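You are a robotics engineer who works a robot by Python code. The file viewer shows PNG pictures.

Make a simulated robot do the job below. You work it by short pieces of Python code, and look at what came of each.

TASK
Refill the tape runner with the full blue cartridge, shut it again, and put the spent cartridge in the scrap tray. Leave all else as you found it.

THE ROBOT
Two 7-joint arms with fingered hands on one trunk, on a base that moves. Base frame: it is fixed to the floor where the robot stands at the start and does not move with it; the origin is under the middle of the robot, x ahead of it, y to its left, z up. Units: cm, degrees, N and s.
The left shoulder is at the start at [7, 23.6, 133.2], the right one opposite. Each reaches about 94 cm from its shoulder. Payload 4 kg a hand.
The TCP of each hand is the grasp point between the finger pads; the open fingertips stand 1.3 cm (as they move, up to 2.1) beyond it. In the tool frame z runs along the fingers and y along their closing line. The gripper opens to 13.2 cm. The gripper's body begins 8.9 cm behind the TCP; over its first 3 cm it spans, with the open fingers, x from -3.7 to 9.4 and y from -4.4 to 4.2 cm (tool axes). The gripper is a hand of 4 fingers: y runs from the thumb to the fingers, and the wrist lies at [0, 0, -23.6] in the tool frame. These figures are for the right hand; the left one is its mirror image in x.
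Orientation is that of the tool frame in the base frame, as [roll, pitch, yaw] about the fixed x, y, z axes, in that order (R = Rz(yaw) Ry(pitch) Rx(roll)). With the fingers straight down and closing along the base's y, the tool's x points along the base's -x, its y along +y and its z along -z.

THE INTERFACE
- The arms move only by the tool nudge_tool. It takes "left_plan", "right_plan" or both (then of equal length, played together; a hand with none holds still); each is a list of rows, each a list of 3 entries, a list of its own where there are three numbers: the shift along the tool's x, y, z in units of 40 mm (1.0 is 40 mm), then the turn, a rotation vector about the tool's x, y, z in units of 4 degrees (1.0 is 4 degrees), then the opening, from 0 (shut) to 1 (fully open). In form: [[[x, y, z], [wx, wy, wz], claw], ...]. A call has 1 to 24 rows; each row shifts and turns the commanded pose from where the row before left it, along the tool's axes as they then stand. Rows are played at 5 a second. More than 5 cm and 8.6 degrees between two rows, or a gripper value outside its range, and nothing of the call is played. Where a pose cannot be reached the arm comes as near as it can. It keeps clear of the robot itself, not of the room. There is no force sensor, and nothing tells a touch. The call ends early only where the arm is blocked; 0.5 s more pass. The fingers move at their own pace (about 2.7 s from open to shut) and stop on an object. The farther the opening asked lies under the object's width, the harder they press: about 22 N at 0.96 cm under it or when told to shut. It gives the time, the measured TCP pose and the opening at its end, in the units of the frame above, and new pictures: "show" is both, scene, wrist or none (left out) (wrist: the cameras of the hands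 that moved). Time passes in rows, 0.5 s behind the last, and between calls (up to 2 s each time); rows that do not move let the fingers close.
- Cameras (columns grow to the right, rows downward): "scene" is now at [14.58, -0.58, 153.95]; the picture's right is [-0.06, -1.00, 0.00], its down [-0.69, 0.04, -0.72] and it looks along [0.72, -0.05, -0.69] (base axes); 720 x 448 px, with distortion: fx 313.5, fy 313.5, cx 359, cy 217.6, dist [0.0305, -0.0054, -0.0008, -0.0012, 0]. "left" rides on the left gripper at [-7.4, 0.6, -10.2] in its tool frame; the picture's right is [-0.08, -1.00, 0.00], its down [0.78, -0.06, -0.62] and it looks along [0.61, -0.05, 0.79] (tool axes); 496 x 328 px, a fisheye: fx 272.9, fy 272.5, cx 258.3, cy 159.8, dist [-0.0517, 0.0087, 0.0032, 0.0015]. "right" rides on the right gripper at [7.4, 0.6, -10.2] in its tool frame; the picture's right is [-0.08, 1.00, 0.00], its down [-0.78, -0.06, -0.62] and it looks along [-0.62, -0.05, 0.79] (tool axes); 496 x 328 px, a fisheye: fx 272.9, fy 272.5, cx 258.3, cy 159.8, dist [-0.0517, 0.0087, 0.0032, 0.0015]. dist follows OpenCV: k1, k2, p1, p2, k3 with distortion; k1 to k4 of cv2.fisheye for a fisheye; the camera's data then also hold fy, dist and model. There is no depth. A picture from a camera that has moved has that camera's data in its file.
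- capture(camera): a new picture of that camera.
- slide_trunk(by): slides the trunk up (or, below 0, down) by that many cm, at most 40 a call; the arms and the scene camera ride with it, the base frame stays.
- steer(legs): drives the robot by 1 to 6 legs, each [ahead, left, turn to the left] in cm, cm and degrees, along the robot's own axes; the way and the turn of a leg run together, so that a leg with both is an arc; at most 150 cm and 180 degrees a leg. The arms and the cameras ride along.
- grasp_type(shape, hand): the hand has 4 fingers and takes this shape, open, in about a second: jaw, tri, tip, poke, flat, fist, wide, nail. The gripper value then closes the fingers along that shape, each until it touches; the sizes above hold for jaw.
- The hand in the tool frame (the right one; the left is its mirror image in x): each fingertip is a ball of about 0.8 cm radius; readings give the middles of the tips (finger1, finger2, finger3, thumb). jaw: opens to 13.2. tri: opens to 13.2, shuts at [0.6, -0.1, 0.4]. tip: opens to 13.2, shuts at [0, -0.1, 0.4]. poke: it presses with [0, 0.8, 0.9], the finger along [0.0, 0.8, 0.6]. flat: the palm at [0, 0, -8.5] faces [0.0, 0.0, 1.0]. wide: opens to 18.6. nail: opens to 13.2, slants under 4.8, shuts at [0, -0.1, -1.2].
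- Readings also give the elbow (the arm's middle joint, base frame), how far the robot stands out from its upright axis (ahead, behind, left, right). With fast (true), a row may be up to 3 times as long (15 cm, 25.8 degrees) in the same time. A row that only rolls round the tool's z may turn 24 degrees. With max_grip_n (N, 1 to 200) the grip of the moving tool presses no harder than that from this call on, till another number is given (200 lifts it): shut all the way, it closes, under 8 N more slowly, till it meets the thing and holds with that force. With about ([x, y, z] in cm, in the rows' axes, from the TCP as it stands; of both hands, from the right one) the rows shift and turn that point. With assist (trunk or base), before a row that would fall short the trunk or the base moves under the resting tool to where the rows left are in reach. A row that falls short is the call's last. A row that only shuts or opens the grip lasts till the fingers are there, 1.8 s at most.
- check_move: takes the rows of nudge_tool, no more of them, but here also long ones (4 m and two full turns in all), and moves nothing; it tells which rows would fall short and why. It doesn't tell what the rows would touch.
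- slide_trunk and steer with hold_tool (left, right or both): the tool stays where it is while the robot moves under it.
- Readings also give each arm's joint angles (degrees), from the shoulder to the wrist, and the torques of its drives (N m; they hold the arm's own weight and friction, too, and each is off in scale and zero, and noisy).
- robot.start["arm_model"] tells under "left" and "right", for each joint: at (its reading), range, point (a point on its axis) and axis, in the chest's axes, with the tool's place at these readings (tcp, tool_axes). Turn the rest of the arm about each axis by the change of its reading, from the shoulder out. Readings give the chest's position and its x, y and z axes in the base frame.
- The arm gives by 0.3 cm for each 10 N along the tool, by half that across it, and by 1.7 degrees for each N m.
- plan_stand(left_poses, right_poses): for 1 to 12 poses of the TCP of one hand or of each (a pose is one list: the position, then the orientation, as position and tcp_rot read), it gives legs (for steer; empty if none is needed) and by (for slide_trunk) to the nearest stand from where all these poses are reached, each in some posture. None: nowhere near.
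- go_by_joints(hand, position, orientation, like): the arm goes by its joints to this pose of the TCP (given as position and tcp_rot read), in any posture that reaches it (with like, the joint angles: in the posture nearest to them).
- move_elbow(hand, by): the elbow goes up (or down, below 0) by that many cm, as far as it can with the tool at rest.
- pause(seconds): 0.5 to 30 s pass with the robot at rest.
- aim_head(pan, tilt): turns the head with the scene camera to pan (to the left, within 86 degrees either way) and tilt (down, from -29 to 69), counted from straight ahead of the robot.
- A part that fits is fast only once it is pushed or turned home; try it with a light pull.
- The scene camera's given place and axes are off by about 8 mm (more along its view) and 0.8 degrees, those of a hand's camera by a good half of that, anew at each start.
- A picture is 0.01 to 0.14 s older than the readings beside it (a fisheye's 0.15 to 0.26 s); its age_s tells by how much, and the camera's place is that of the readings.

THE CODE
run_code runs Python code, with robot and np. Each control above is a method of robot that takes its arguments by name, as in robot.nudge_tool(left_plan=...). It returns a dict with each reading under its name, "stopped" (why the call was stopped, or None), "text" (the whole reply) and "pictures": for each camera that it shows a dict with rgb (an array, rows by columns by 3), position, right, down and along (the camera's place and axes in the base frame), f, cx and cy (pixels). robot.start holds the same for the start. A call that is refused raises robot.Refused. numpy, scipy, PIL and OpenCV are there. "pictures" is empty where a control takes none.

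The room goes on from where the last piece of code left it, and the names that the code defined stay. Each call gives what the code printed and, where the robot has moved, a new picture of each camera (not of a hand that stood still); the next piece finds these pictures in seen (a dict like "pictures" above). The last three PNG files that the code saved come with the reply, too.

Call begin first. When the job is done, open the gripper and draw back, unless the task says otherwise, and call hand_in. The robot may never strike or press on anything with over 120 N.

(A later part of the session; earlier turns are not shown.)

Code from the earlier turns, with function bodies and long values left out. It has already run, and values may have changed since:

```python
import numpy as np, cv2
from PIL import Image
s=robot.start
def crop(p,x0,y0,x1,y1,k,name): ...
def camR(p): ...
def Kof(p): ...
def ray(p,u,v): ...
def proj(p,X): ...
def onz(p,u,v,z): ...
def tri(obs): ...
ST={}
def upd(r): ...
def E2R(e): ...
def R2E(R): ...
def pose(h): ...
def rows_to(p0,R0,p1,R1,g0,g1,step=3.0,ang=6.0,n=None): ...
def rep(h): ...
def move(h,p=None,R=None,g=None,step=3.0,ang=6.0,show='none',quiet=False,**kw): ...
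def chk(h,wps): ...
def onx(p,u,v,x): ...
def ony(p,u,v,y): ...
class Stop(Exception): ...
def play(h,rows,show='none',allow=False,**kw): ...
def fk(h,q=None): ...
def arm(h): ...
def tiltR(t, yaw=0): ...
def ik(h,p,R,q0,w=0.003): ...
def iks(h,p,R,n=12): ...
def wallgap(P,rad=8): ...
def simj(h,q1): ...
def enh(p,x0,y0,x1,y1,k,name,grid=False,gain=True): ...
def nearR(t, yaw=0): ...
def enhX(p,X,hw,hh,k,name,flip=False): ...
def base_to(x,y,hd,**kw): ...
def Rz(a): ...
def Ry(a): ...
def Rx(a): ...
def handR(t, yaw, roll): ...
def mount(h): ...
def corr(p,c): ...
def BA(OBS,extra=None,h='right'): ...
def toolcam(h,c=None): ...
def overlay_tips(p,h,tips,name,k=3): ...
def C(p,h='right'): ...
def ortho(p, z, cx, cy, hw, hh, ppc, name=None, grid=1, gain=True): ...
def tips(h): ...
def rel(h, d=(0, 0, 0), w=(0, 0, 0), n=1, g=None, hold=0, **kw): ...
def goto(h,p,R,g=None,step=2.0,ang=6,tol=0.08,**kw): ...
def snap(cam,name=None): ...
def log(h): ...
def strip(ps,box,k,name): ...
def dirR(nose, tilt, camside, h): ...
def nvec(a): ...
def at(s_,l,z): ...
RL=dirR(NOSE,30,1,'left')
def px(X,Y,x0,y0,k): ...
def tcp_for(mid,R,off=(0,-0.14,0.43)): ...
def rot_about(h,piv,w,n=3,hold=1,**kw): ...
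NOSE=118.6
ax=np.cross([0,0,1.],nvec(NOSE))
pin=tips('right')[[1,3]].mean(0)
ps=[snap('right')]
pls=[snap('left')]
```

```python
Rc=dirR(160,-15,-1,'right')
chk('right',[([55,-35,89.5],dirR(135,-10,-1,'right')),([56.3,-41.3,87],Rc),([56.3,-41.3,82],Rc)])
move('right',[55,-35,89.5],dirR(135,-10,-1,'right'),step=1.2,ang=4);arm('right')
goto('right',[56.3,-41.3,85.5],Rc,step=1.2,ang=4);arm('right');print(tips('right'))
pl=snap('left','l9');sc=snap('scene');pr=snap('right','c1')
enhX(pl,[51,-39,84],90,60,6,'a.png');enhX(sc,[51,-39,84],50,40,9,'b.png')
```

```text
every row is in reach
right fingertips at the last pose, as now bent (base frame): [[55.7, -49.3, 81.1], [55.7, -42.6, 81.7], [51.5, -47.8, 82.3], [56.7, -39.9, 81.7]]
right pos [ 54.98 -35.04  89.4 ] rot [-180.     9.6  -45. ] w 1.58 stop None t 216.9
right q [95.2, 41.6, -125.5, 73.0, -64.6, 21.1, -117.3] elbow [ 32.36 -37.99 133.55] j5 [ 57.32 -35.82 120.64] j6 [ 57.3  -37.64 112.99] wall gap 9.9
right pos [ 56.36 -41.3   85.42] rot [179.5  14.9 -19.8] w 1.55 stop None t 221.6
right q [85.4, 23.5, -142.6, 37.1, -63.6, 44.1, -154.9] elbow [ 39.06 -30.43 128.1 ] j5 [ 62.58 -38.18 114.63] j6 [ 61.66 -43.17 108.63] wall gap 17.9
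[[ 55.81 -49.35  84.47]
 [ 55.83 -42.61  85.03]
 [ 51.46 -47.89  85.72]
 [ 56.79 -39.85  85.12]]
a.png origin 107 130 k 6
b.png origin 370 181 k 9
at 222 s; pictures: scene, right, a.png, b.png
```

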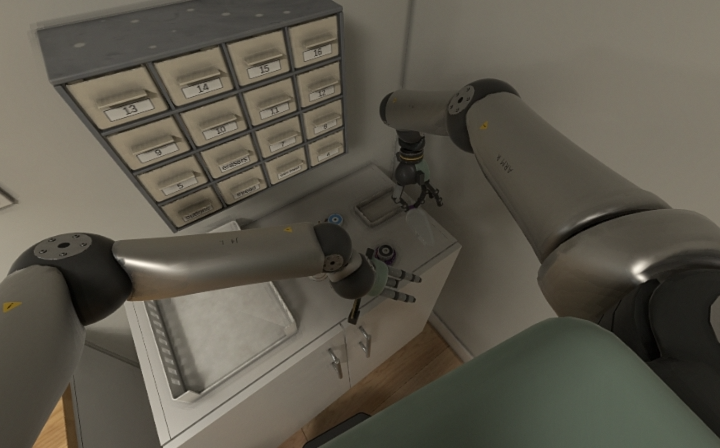

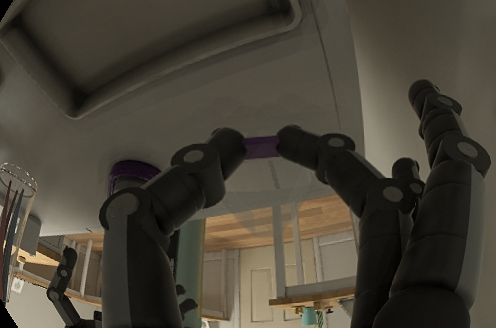

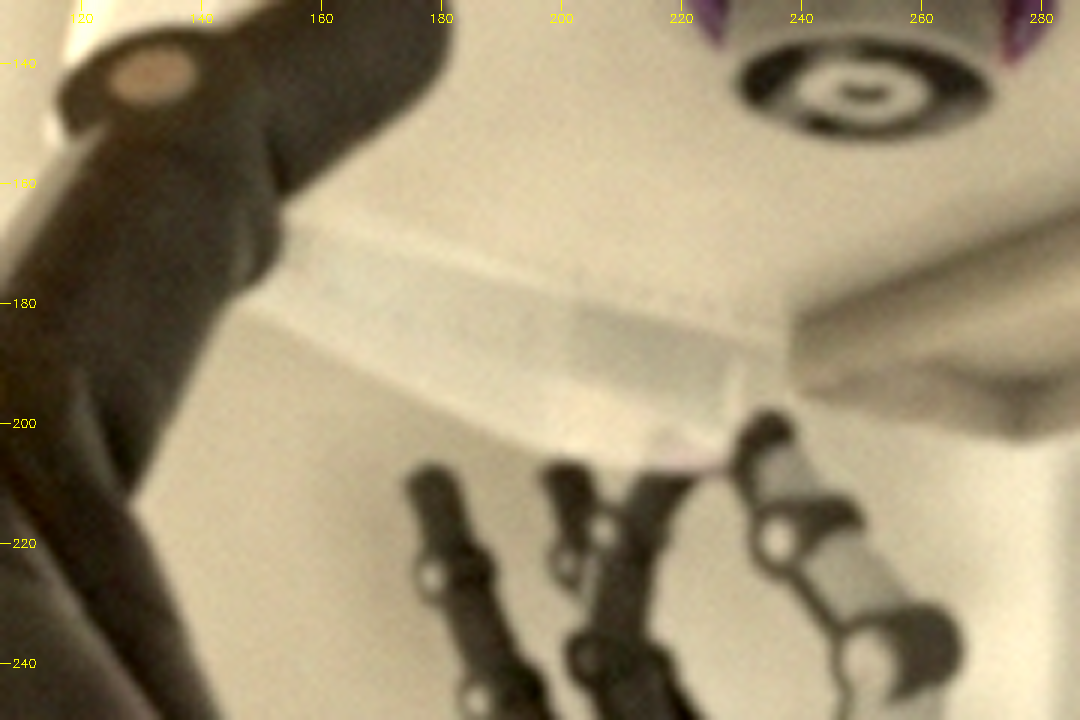

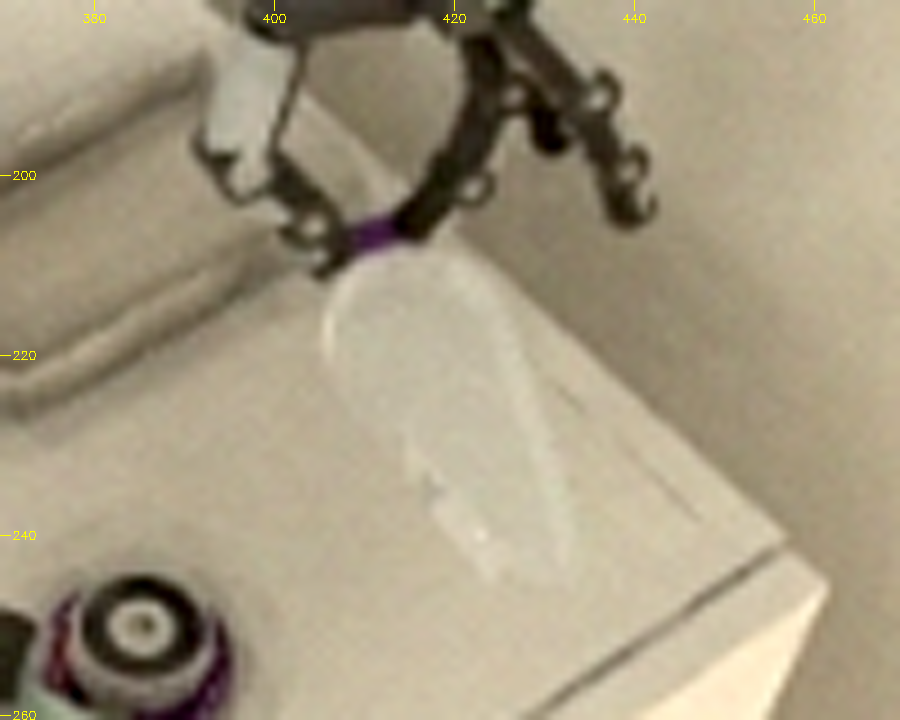

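```python
from scipy.spatial import ConvexHull
def outline(r0=2.8,r1=1.93,r2=1.1,s2=8.8):
    t=np.linspace(0,2*np.pi,48,endpoint=False)
    P=np.vstack([np.c_[c+r*np.cos(t),r*np.sin(t)] for c,r in[(0,r0),(5.46,r1),(s2,r2)]])
    return P[ConvexHull(P).vertices]
OUT=outline()
def draw(p,polys,name,box,k,gain=True):
    x0,y0,x1,y1=box
    a=np.asarray(p['rgb']).astype('float32')[y0:y1,x0:x1]
    if gain:
        lo=np.percentile(a,0.5);a=np.clip((a-lo)/(np.percentile(a,99.5)-lo),0,1)**0.85*255
    a=np.ascontiguousarray(cv2.resize(a,None,fx=k,fy=k,interpolation=cv2.INTER_CUBIC).clip(0,255).astype('uint8'))
    for P,col in polys:
        uv=(proj(p,P)-[x0,y0]+0.5)*k;cv2.polylines(a,[np.round(uv*8).astype('int32')],True,col,1,cv2.LINE_AA,3)
    if name: Image.fromarray(a).save(name)
    return a
def coverpts(pin,nose,pitch,dz):
    n=nvec(nose);l=nvec(nose-90);t=np.radians(pitch)
    f=n*np.cos(t)-np.array([0,0,1.])*np.sin(t);u=n*np.sin(t)+np.array([0,0,1.])*np.cos(t)
    return pin+(OUT[:,:1]+3.45)*f+OUT[:,1:]*l+dz*u
pin=tips('right')[[1,3]].mean(0)
ims=[draw(pl,[(coverpts(pin,160,pt,0.2),(255,0,0)),(coverpts(pin,160,pt,-1.5),(0,0,255))],None,(130,150,250,220),6) for pt in(-4,0,4,8)]
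Image.fromarray(np.vstack([np.hstack(ims[:2]),np.hstack(ims[2:])])).save('a.png')
ims=[draw(C(pr),[(coverpts(pin,160,pt,0.2),(255,0,0))],None,(190,130,340,260),4) for pt in(-4,0,4,8)]
Image.fromarray(np.vstack([np.hstack(ims[:2]),np.hstack(ims[2:])])).save('b.png')
```

```text
at 222 s; pictures: a.png, b.png
```

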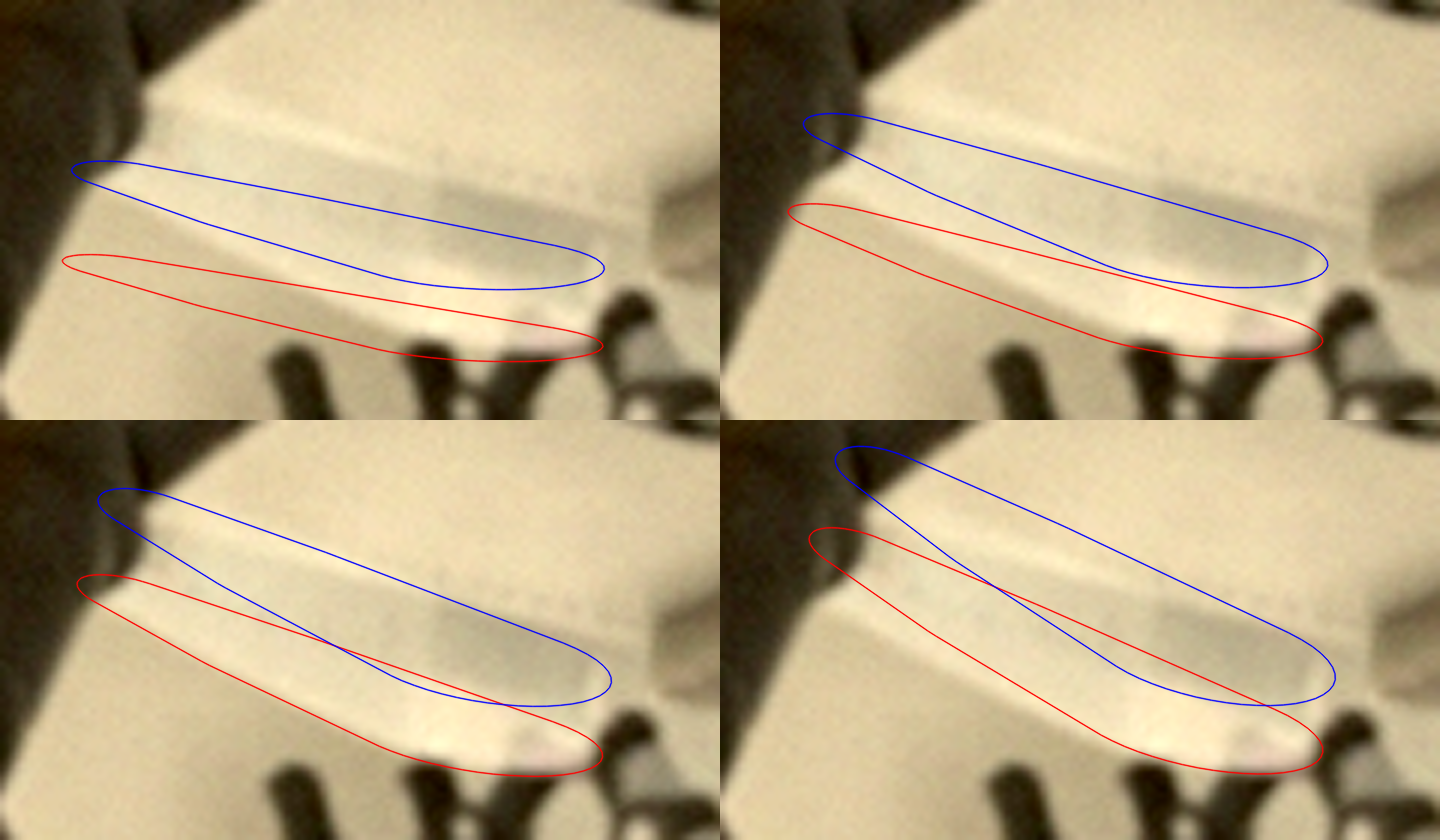

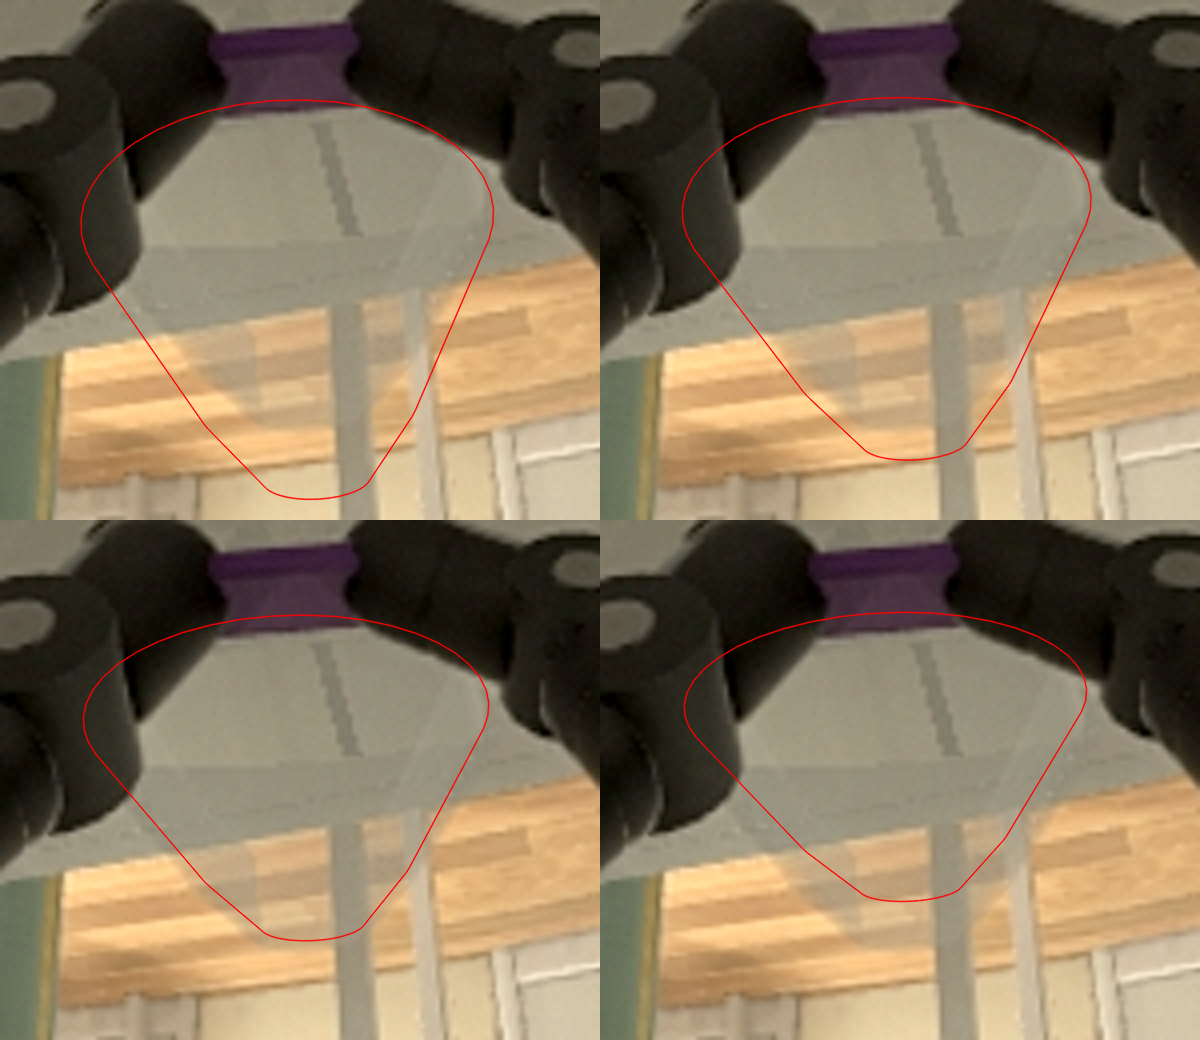

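```python
axc=np.cross([0,0,1.],nvec(160))
rot_about('right',pin,axc*-2.0,n=2);log('right')
rel('right',[0,0,-2.9],n=4,hold=1);log('right')
for i in range(3):
    rel('right',[0,0,-0.2],hold=1);log('right')
print(tips('right'))
pr=snap('right');enh(pr,150,80,400,260,4,'a.png')
```

```text
z [ 56.33 -41.15  85.48] [179.8  16.5 -19.8] w 1.55 tips [ 0.05  1.41  0.4   0.   -1.51  0.3 ] tq [24.85  0.84  1.32 -4.77 -0.72 -0.12 -0.22]
z [ 56.32 -41.18  85.49] [179.8  16.5 -19.8] w 1.55 tips [ 0.05  1.41  0.4   0.   -1.51  0.3 ] tq [24.81  0.82  1.26 -4.35 -0.67 -0.16 -0.17]
z [ 56.23 -41.31  85.25] [179.9  16.5 -19.8] w 1.55 tips [ 0.05  1.41  0.4   0.   -1.51  0.3 ] tq [24.75 -0.15  1.16 -4.73 -0.54 -0.01 -0.11]
z [ 56.27 -41.21  85.14] [179.8  16.5 -19.8] w 1.55 tips [ 0.05  1.41  0.4   0.   -1.51  0.3 ] tq [25.2   0.83  1.16 -4.41 -0.67 -0.13 -0.21]
z [ 56.24 -41.23  84.97] [179.8  16.5 -19.8] w 1.55 tips [ 0.05  1.41  0.4   0.   -1.51  0.3 ] tq [24.31 -0.11  0.97 -4.83 -0.48  0.02 -0.12]
[[ 55.65 -49.27  83.92]
 [ 55.7  -42.54  84.58]
 [ 51.34 -47.82  85.3 ]
 [ 56.67 -39.78  84.68]]
at 225 s; pictures: scene, right, a.png
```

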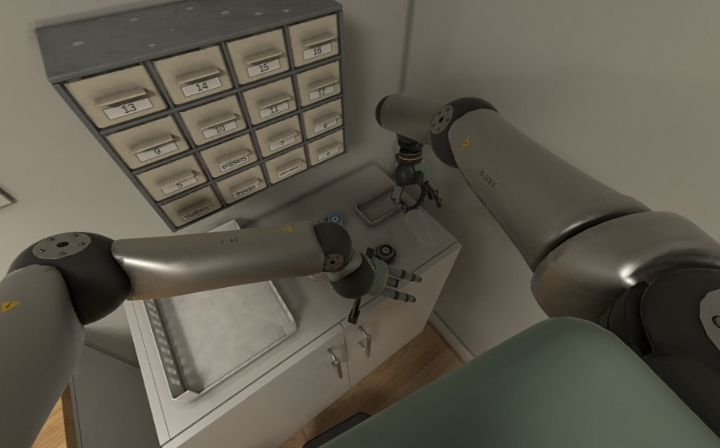

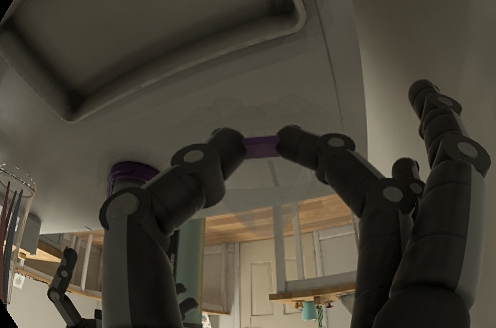

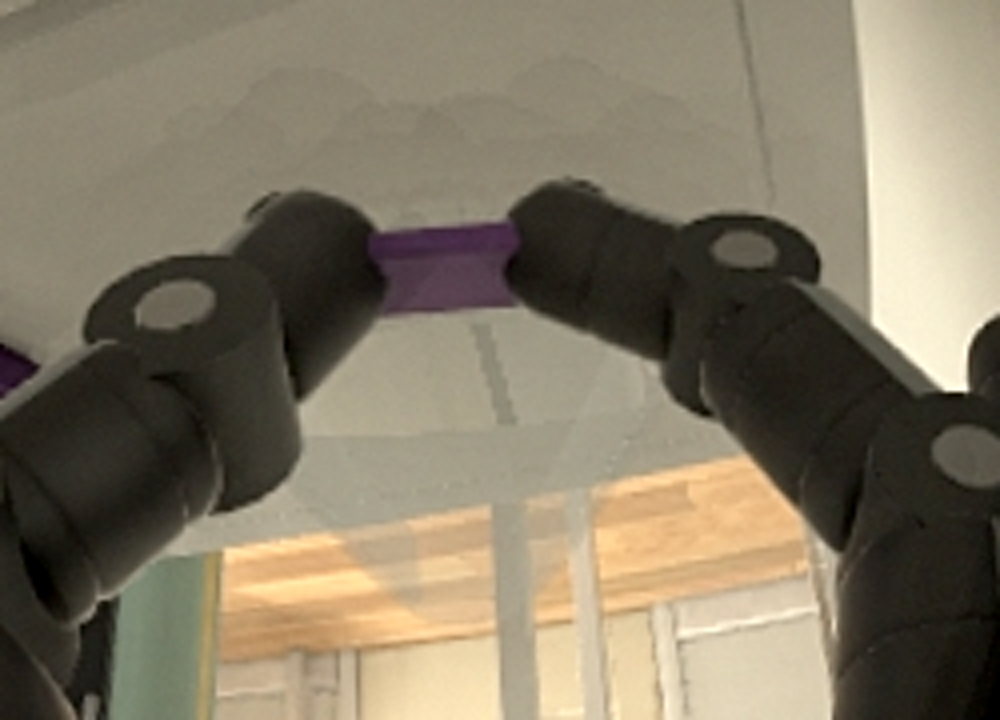

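```python
arm('right')
print([ (k,v) for k,v in ST.items() if k not in s and 'joints allow' not in k])
chk('right',[(pose('right')[0]+[0,0,-3],pose('right')[1])])
KNOWN=set(s.keys())
def upd(r):
    for k,v in r.items():
        if k in KNOWN:
            if k not in('pictures','text'): ST[k]=v
        elif 'joints allow' not in k: print('NOTE',k,v)
    for ln in r.get('text','').split('\n'):
        if 'short' in ln: print('!!',ln)
    return r
```

```text
right q [81.7, 19.7, -145.0, 28.3, -66.5, 50.0, -159.2] elbow [ 39.8  -28.38 125.58] j5 [ 63.36 -37.67 113.2 ] j6 [ 62.04 -43.2  107.77] wall gap 20.0
[('stopped in row 3 (right hand)', 'the arm was blocked; the commanded pose is now the measured one'), ('stopped in row 4 (right hand)', 'the arm was blocked; the commanded pose is now the measured one'), ('taken', ''), ('left hand out of reach, approached as far as the arm can', 'row 6 (row 6: joint 4, 5 at its end (1 is at the shoulder); short by 2.2 cm and 0.0 degrees)'), ('right hand out of reach, approached as far as the arm can', 'row 1 (row 1: joint 3 at its end (1 is at the shoulder); short by 0.8 cm and 0.0 degrees)')]
right hand would fall short: row 1 (row 1: joint 3 at its end (1 is at the shoulder); short by 3.0 cm and 0.0 degrees; another posture of the arm reaches the last pose; with assist the robot looks for a place from which the rows are in reach)
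right fingertips at the last pose, as now bent (base frame): [[55.6, -49.1, 80.9], [55.7, -42.4, 81.5], [51.4, -47.7, 82.2], [56.7, -39.7, 81.6]]
at 225 s; pictures: scene
```

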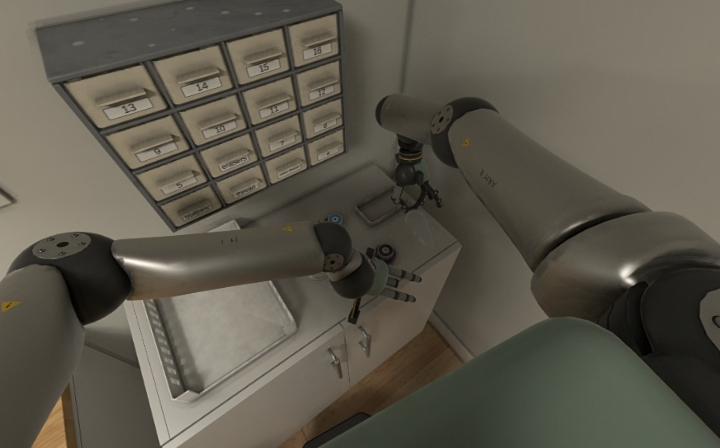

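```python
move('left',[41,-9,93],RL,g=0.58);arm('left')
r=base_to(11.5,13.5,-3,hold_tool='both');rep('right');arm('right');rep('left');arm('left')
Rc=dirR(160,-17,-1,'right')
chk('right',[([56.3,-41.2,81.9],Rc)])
goto('right',[56.3,-41.2,82.7],Rc,step=0.8);log('right')
for i in range(4):
    rel('right',[0,0,-0.2],hold=1);log('right')
print(tips('right'))
pr=snap('right');enh(pr,150,80,400,260,4,'a.png')
```

```text
left pos [41.39 -8.97 93.28] rot [179.8 -30.2 -61.4] w 7.81 stop None t 226.6
left q [78.6, 0.7, -104.0, 116.6, -67.9, -44.1, 61.6] elbow [ 54.83  24.15 125.56] j5 [ 38.22   1.8  121.12] j6 [ 35.3    1.72 113.84] wall gap 73.6
base [11.3, 13.37, -3.2] None
right pos [ 56.16 -41.03  84.94] rot [179.7  16.7 -19.9] w 1.55 stop None t 229.0
right q [84.7, 49.4, -123.5, 55.1, -72.0, 24.2, -157.1] elbow [ 39.88 -36.63 129.06] j5 [ 64.02 -40.68 115.07] j6 [ 62.22 -43.22 107.86] wall gap 11.8
left pos [41.38 -9.03 93.33] rot [179.8 -29.8 -61.4] w 7.81 stop None t 229.0
left q [77.0, -7.9, -103.5, 112.0, -65.7, -42.0, 53.2] elbow [ 52.29  26.72 124.82] j5 [ 38.54   2.38 121.1 ] j6 [ 35.43   1.52 113.95] wall gap 76.0
every row is in reach
right fingertips at the last pose, as now bent (base frame): [[55.8, -49.3, 80.9], [55.9, -42.6, 81.5], [51.6, -47.8, 82.2], [56.9, -39.9, 81.6]]
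right pos [ 56.16 -41.18  82.67] rot [-180.    17.2  -20.1] w 1.55 stop None t 232.8
z [ 56.16 -41.18  82.67] [-180.    17.2  -20.1] w 1.55 tips [ 0.05  1.41  0.4   0.   -1.51  0.3 ] tq [20.63  1.72  3.56 -2.63 -0.7  -0.05 -0.18]
z [ 56.39 -41.09  82.43] [179.9  17.3 -19.9] w 1.55 tips [ 0.05  1.41  0.4   0.   -1.51  0.3 ] tq [19.68  1.65  3.4  -2.58 -0.76 -0.02 -0.21]
z [ 56.25 -41.15  82.36] [179.9  17.3 -20. ] w 1.55 tips [ 0.05  1.41  0.4   0.   -1.51  0.3 ] tq [19.8   1.54  3.43 -2.83 -0.57 -0.02 -0.17]
z [ 56.34 -41.16  82.02] [179.9  17.3 -20. ] w 1.55 tips [ 0.05  1.41  0.4   0.   -1.51  0.3 ] tq [19.93  1.68  3.65 -2.67 -0.6  -0.13 -0.1 ]
z [ 56.3  -41.16  81.91] [179.9  17.3 -20. ] w 1.55 tips [ 0.05  1.41  0.4   0.   -1.51  0.3 ] tq [19.94  1.84  3.22 -2.68 -0.61 -0.05 -0.2 ]
[[ 55.67 -49.19  80.81]
 [ 55.75 -42.46  81.52]
 [ 51.38 -47.73  82.26]
 [ 56.73 -39.71  81.62]]
NOTE taken
at 235 s; pictures: scene, right, left, a.png
```

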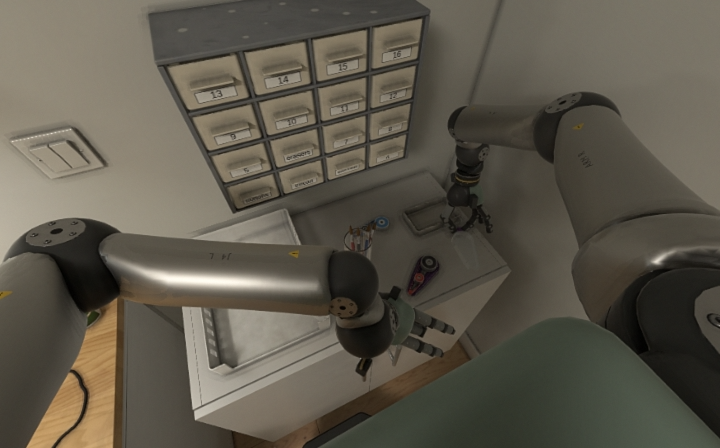

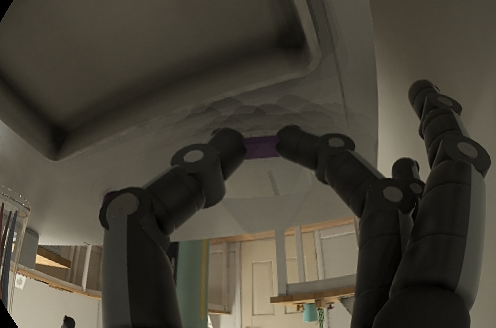

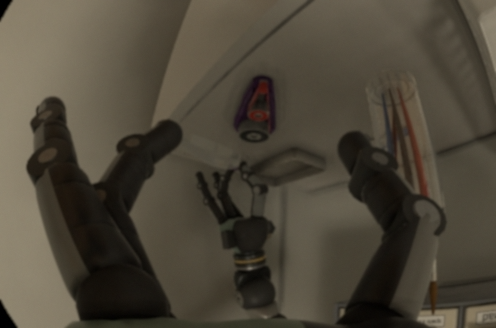

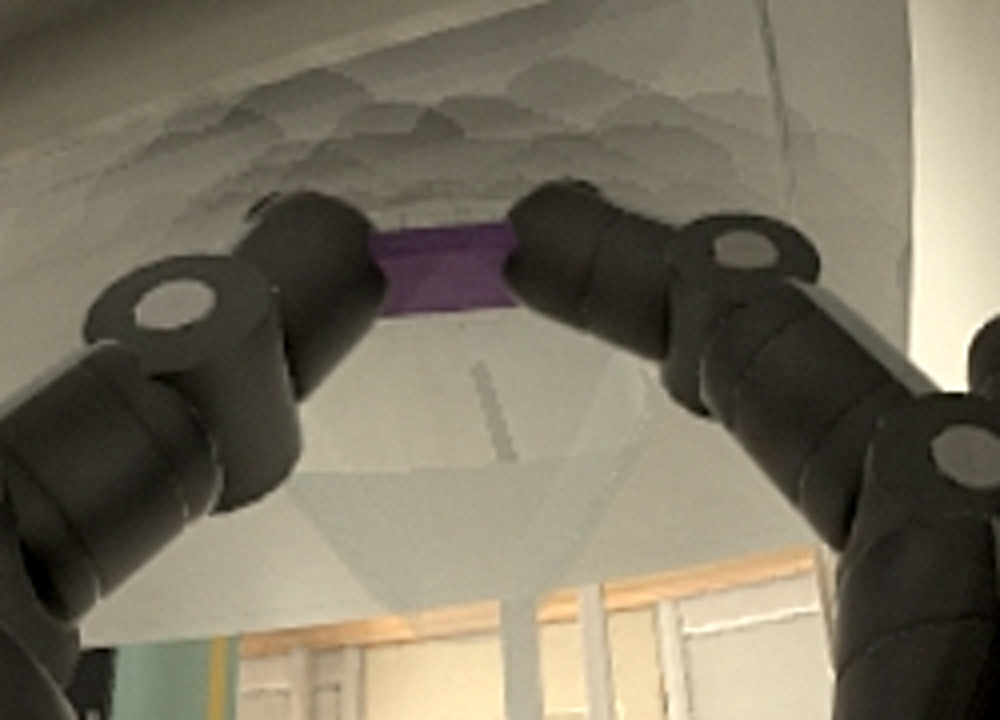

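```python
KNOWN.add('taken')
for i in range(2):
    rel('right',[0,0,-0.12],hold=1);log('right')
play('right',[[[0,0,0],[0,0,0],0.16]]*2);play('right',[[[0,0,0],[0,0,0],0.25]]*2);log('right')
rel('right',[0,0,4],n=4,hold=1);log('right')
goto('right',[51,-39.5,87],dirR(150,0,-1,'right'),g=0.45);arm('right')
pr=snap('right','c2');ortho(C(pr),81.75,50,-39,9,9,45,'a.png')
```

```text
z [ 56.3  -41.16  81.78] [180.   17.2 -20. ] w 1.55 tips [ 0.05  1.41  0.4   0.   -1.51  0.3 ] tq [19.61  1.47  3.11 -2.61 -0.65  0.04 -0.2 ]
z [ 56.3  -41.19  81.77] [179.8  17.3 -20.1] w 1.55 tips [ 0.05  1.41  0.4   0.   -1.51  0.3 ] tq [19.1   2.18  3.21 -2.69 -0.63 -0.1  -0.17]
z [ 56.4  -41.19  81.65] [179.8  17.3 -20.1] w 3.38 tips [-0.05  2.4   0.5   0.03 -2.59  0.28] tq [20.21  2.24  3.45 -2.69 -0.66 -0.06 -0.17]
z [ 56.3  -41.14  85.74] [179.9  17.2 -20. ] w 3.38 tips [-0.05  2.4   0.5   0.03 -2.59  0.28] tq [19.43 -0.19  4.02 -2.45 -0.74  0.06 -0.26]
right pos [ 50.98 -39.52  86.88] rot [180.   -0.2 -29.6] w 5.95 stop None t 241.3
right q [88.9, 76.3, -116.1, 96.2, -62.9, -3.4, -134.4] elbow [ 25.8  -44.33 131.35] j5 [ 50.5  -39.86 118.52] j6 [ 50.4  -39.43 110.68] wall gap 3.1
at 241 s; pictures: scene, right, a.png
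```

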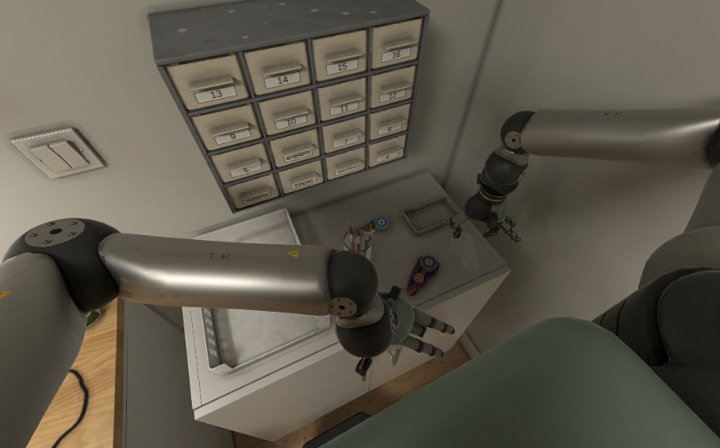

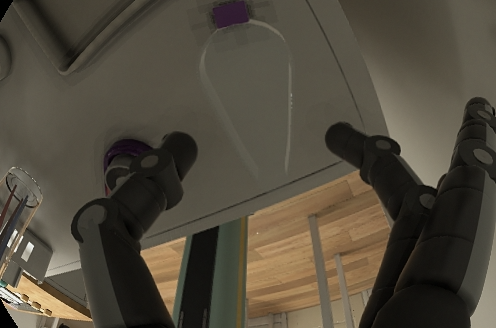

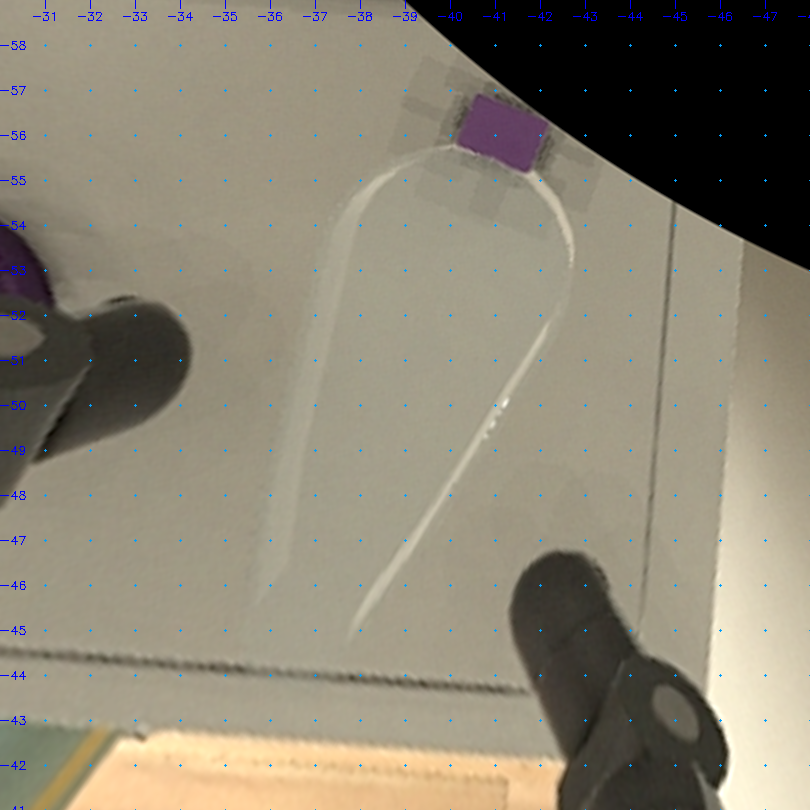

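```python
move('right',[52,-33,92],dirR(135,0,-1,'right'),g=0.4);arm('right')
play('right',[[[0,0,0],[0,0,196/14/4],0.4]]*14);rep('right');arm('right')
Rp=dirR(119,0,1,'right')
goto('right',[50,-24,87],Rp,g=0.42);arm('right')
pr=snap('right','o1');ortho(C(pr),82.4,50,-24,8,7,55,'a.png')
enhX(C(pr),[50,-24,82],70,110,5,'b.png')
```

```text
right pos [ 51.92 -32.97  92.08] rot [-180.     0.1  -45.5] w 5.21 stop None t 242.5
right q [92.2, 74.3, -110.2, 106.5, -72.4, -4.5, -106.5] elbow [ 27.19 -43.97 132.33] j5 [ 51.95 -33.59 123.71] j6 [ 51.67 -33.03 115.88] wall gap 3.6
right pos [ 51.85 -32.91  91.95] rot [-179.7   -0.1  118.8] w 5.23 stop None t 245.9
right q [83.1, 74.6, -100.0, 106.0, -74.6, -6.4, 88.5] elbow [ 26.99 -43.97 131.3 ] j5 [ 52.04 -33.62 123.54] j6 [ 51.63 -32.85 115.73] wall gap 3.6
right pos [ 50.06 -23.93  86.99] rot [179.7   0.  118.9] w 5.54 stop None t 249.2
right q [77.8, 67.1, -104.2, 113.9, -67.9, -14.6, 102.2] elbow [ 30.82 -42.32 129.18] j5 [ 50.72 -25.5  118.41] j6 [ 49.48 -23.98 110.8 ] wall gap 5.5
b.png origin 188 0 k 5
at 249 s; pictures: scene, right, a.png, b.png
```

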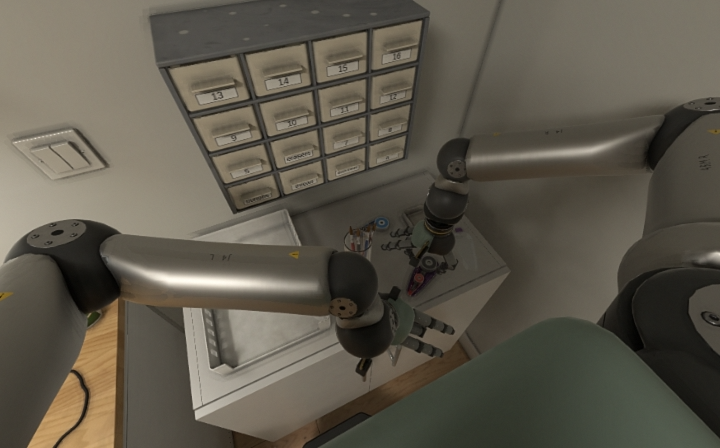

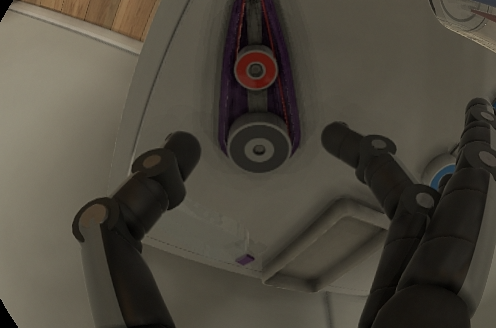

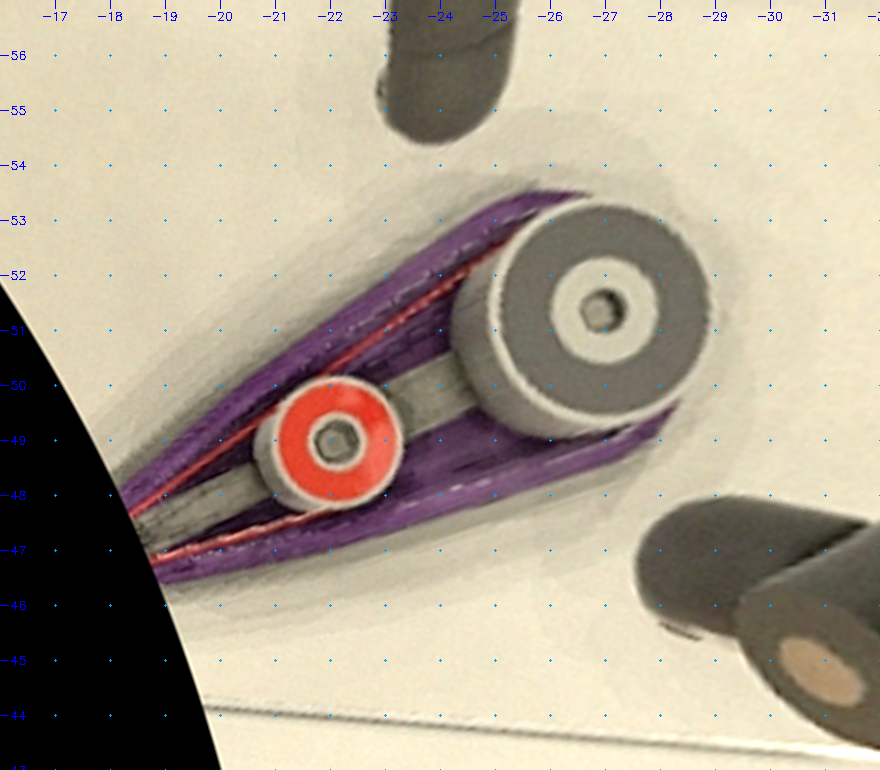

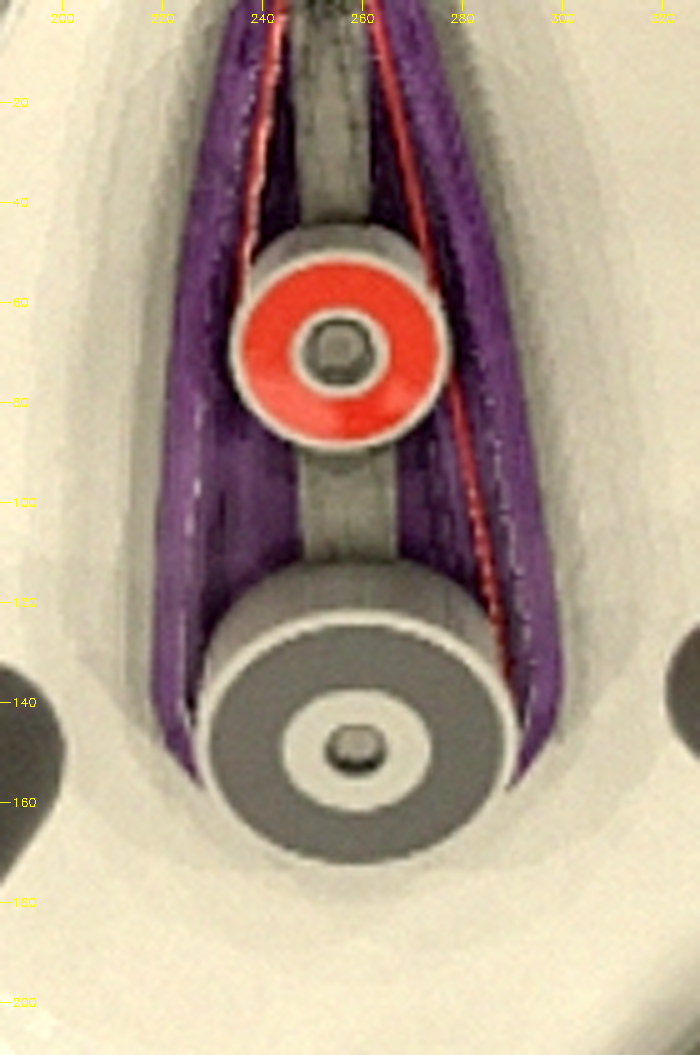

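```python
pc=C(pr)
hb=onz(pc,*px(356,750,188,0,5),82.4);hs=onz(pc,*px(339,352,188,0,5),82.4);NOSE=np.degrees(np.arctan2(*(hs-hb)[1::-1]));print(hb,hs,NOSE,np.linalg.norm(hs-hb))
H=np.array([hb[0],hb[1],0]);Rp=dirR(NOSE,0,1,'right')
goto('right',tcp_for(at(0,0,84.0),Rp),Rp,step=1.5);pa=snap('right','o2')
goto('right',tcp_for(at(0,0,82.08),Rp),Rp,step=0.7);log('right');print(tips('right'))
pb=snap('right','o3');pl=snap('left','l10')
strip([pa,pb],(170,0,350,220),4,'a.png');enhX(pl,at(3,0,82),70,60,7,'b.png')
```

```text
[ 51.34 -26.96  82.4 ] [ 48.95 -22.12  82.4 ] 116.25146185784851 5.397293298550111
right pos [ 51.48 -26.96  84.32] rot [-179.8   -0.1  116.3] w 5.54 stop None t 250.6
right pos [ 51.47 -26.91  82.56] rot [-179.8   -0.1  116.3] w 5.54 stop None t 252.7
z [ 51.47 -26.91  82.56] [-179.8   -0.1  116.3] w 5.54 tips [-0.03  3.68  0.56  0.03 -3.69  0.3 ] tq [14.26  3.2   6.21  0.62  0.14 -0.09 -0.15]
[[ 59.73 -20.24  83.88]
 [ 54.78 -25.31  81.99]
 [ 61.7  -24.35  83.68]
 [ 48.15 -28.52  82.27]]
b.png origin 185 64 k 7
at 253 s; pictures: scene, right, a.png, b.png
```

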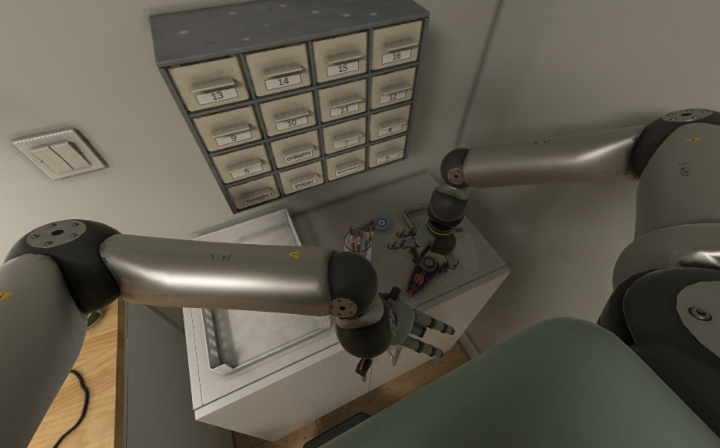

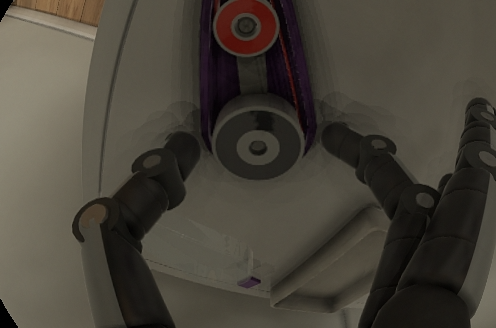

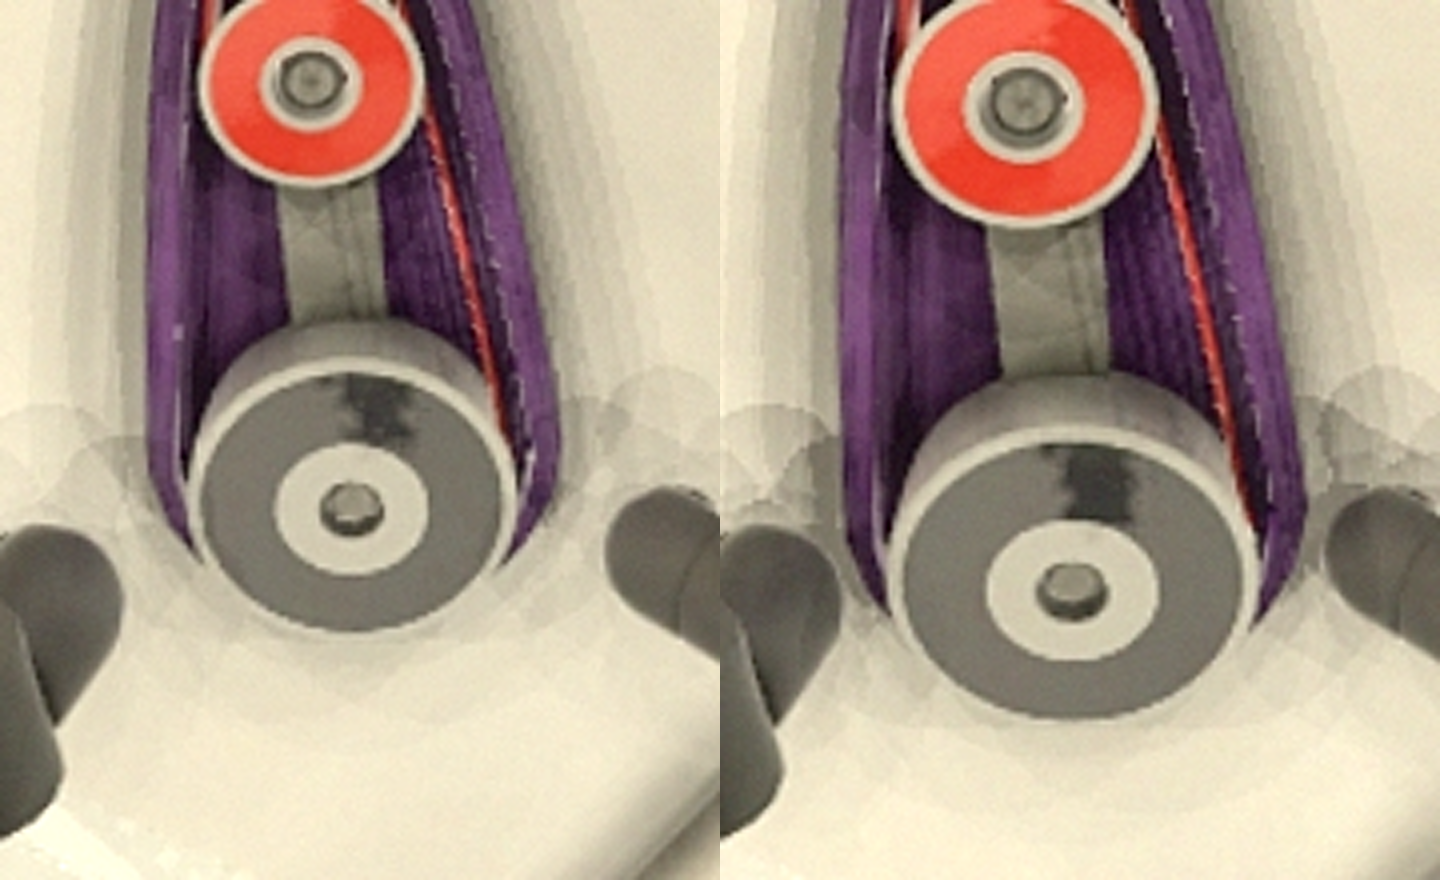

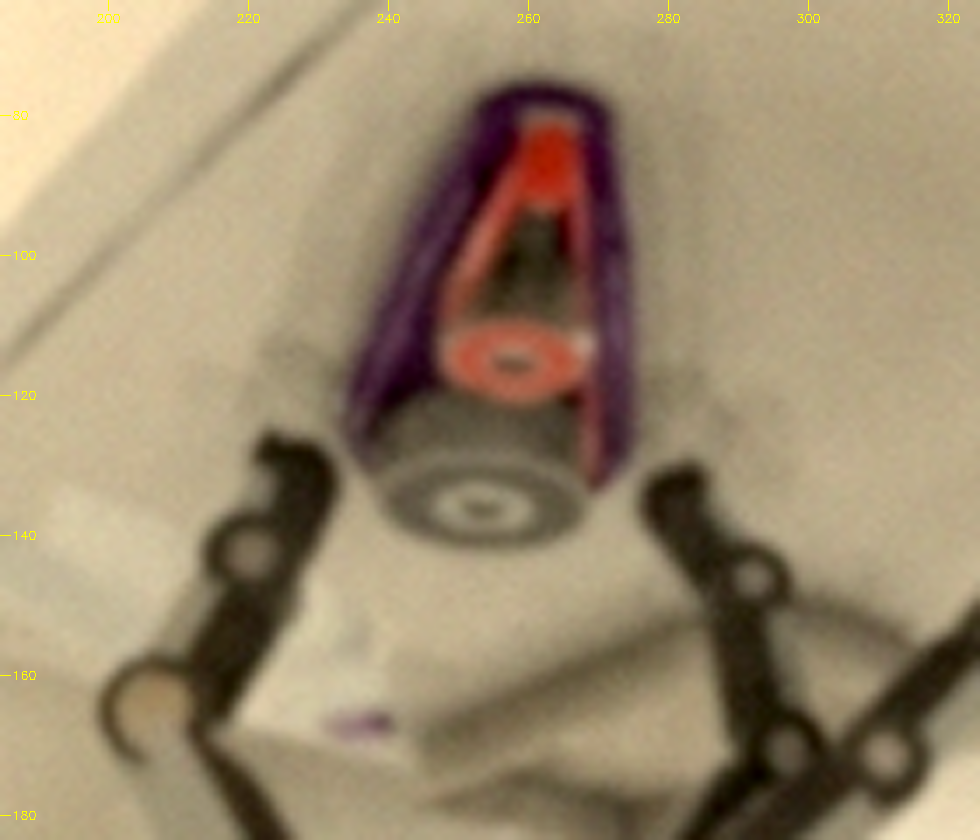

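```python
rel('right',[0,0,-0.13],hold=1)
play('right',[[[0,0,0],[0,0,0],0.24]]*3,max_grip_n=7);upd(robot.pause(seconds=1.5));log('right');print(tips('right'))
ps=[snap('right','o4')];pls=[snap('left')]
for dz in (0.5,0.6):
    rel('right',[0,0,dz],n=2,hold=1);log('right');ps.append(snap('right'));pls.append(snap('left'))
strip(ps,(180,0,340,200),3,'a.png');strip(pls,(215,65,295,165),6,'b.png')
```

```text
z [ 51.37 -27.14  82.45] [-179.8   -0.1  116.4] w 3.93 tips [ 0.02  2.56  0.47  0.   -2.86  0.29] tq [13.45  3.32  6.07  0.81  0.22 -0.02 -0.16]
[[ 57.82 -21.33  82.16]
 [ 53.65 -25.98  81.97]
 [ 59.38 -25.72  82.02]
 [ 48.81 -28.41  82.17]]
z [ 51.46 -27.11  83.  ] [-179.7   -0.1  116.3] w 4.02 tips [ 0.02  2.61  0.51  0.08 -3.08  0.36] tq [14.23  2.66  6.26  0.56  0.15 -0.06 -0.18]
z [ 51.46 -26.87  83.61] [-179.7   -0.1  116.3] w 4.0 tips [ 0.02  2.61  0.51  0.08 -3.08  0.36] tq [14.08  2.63  6.57  0.86  0.1  -0.1  -0.17]
at 258 s; pictures: scene, right, a.png, b.png
```

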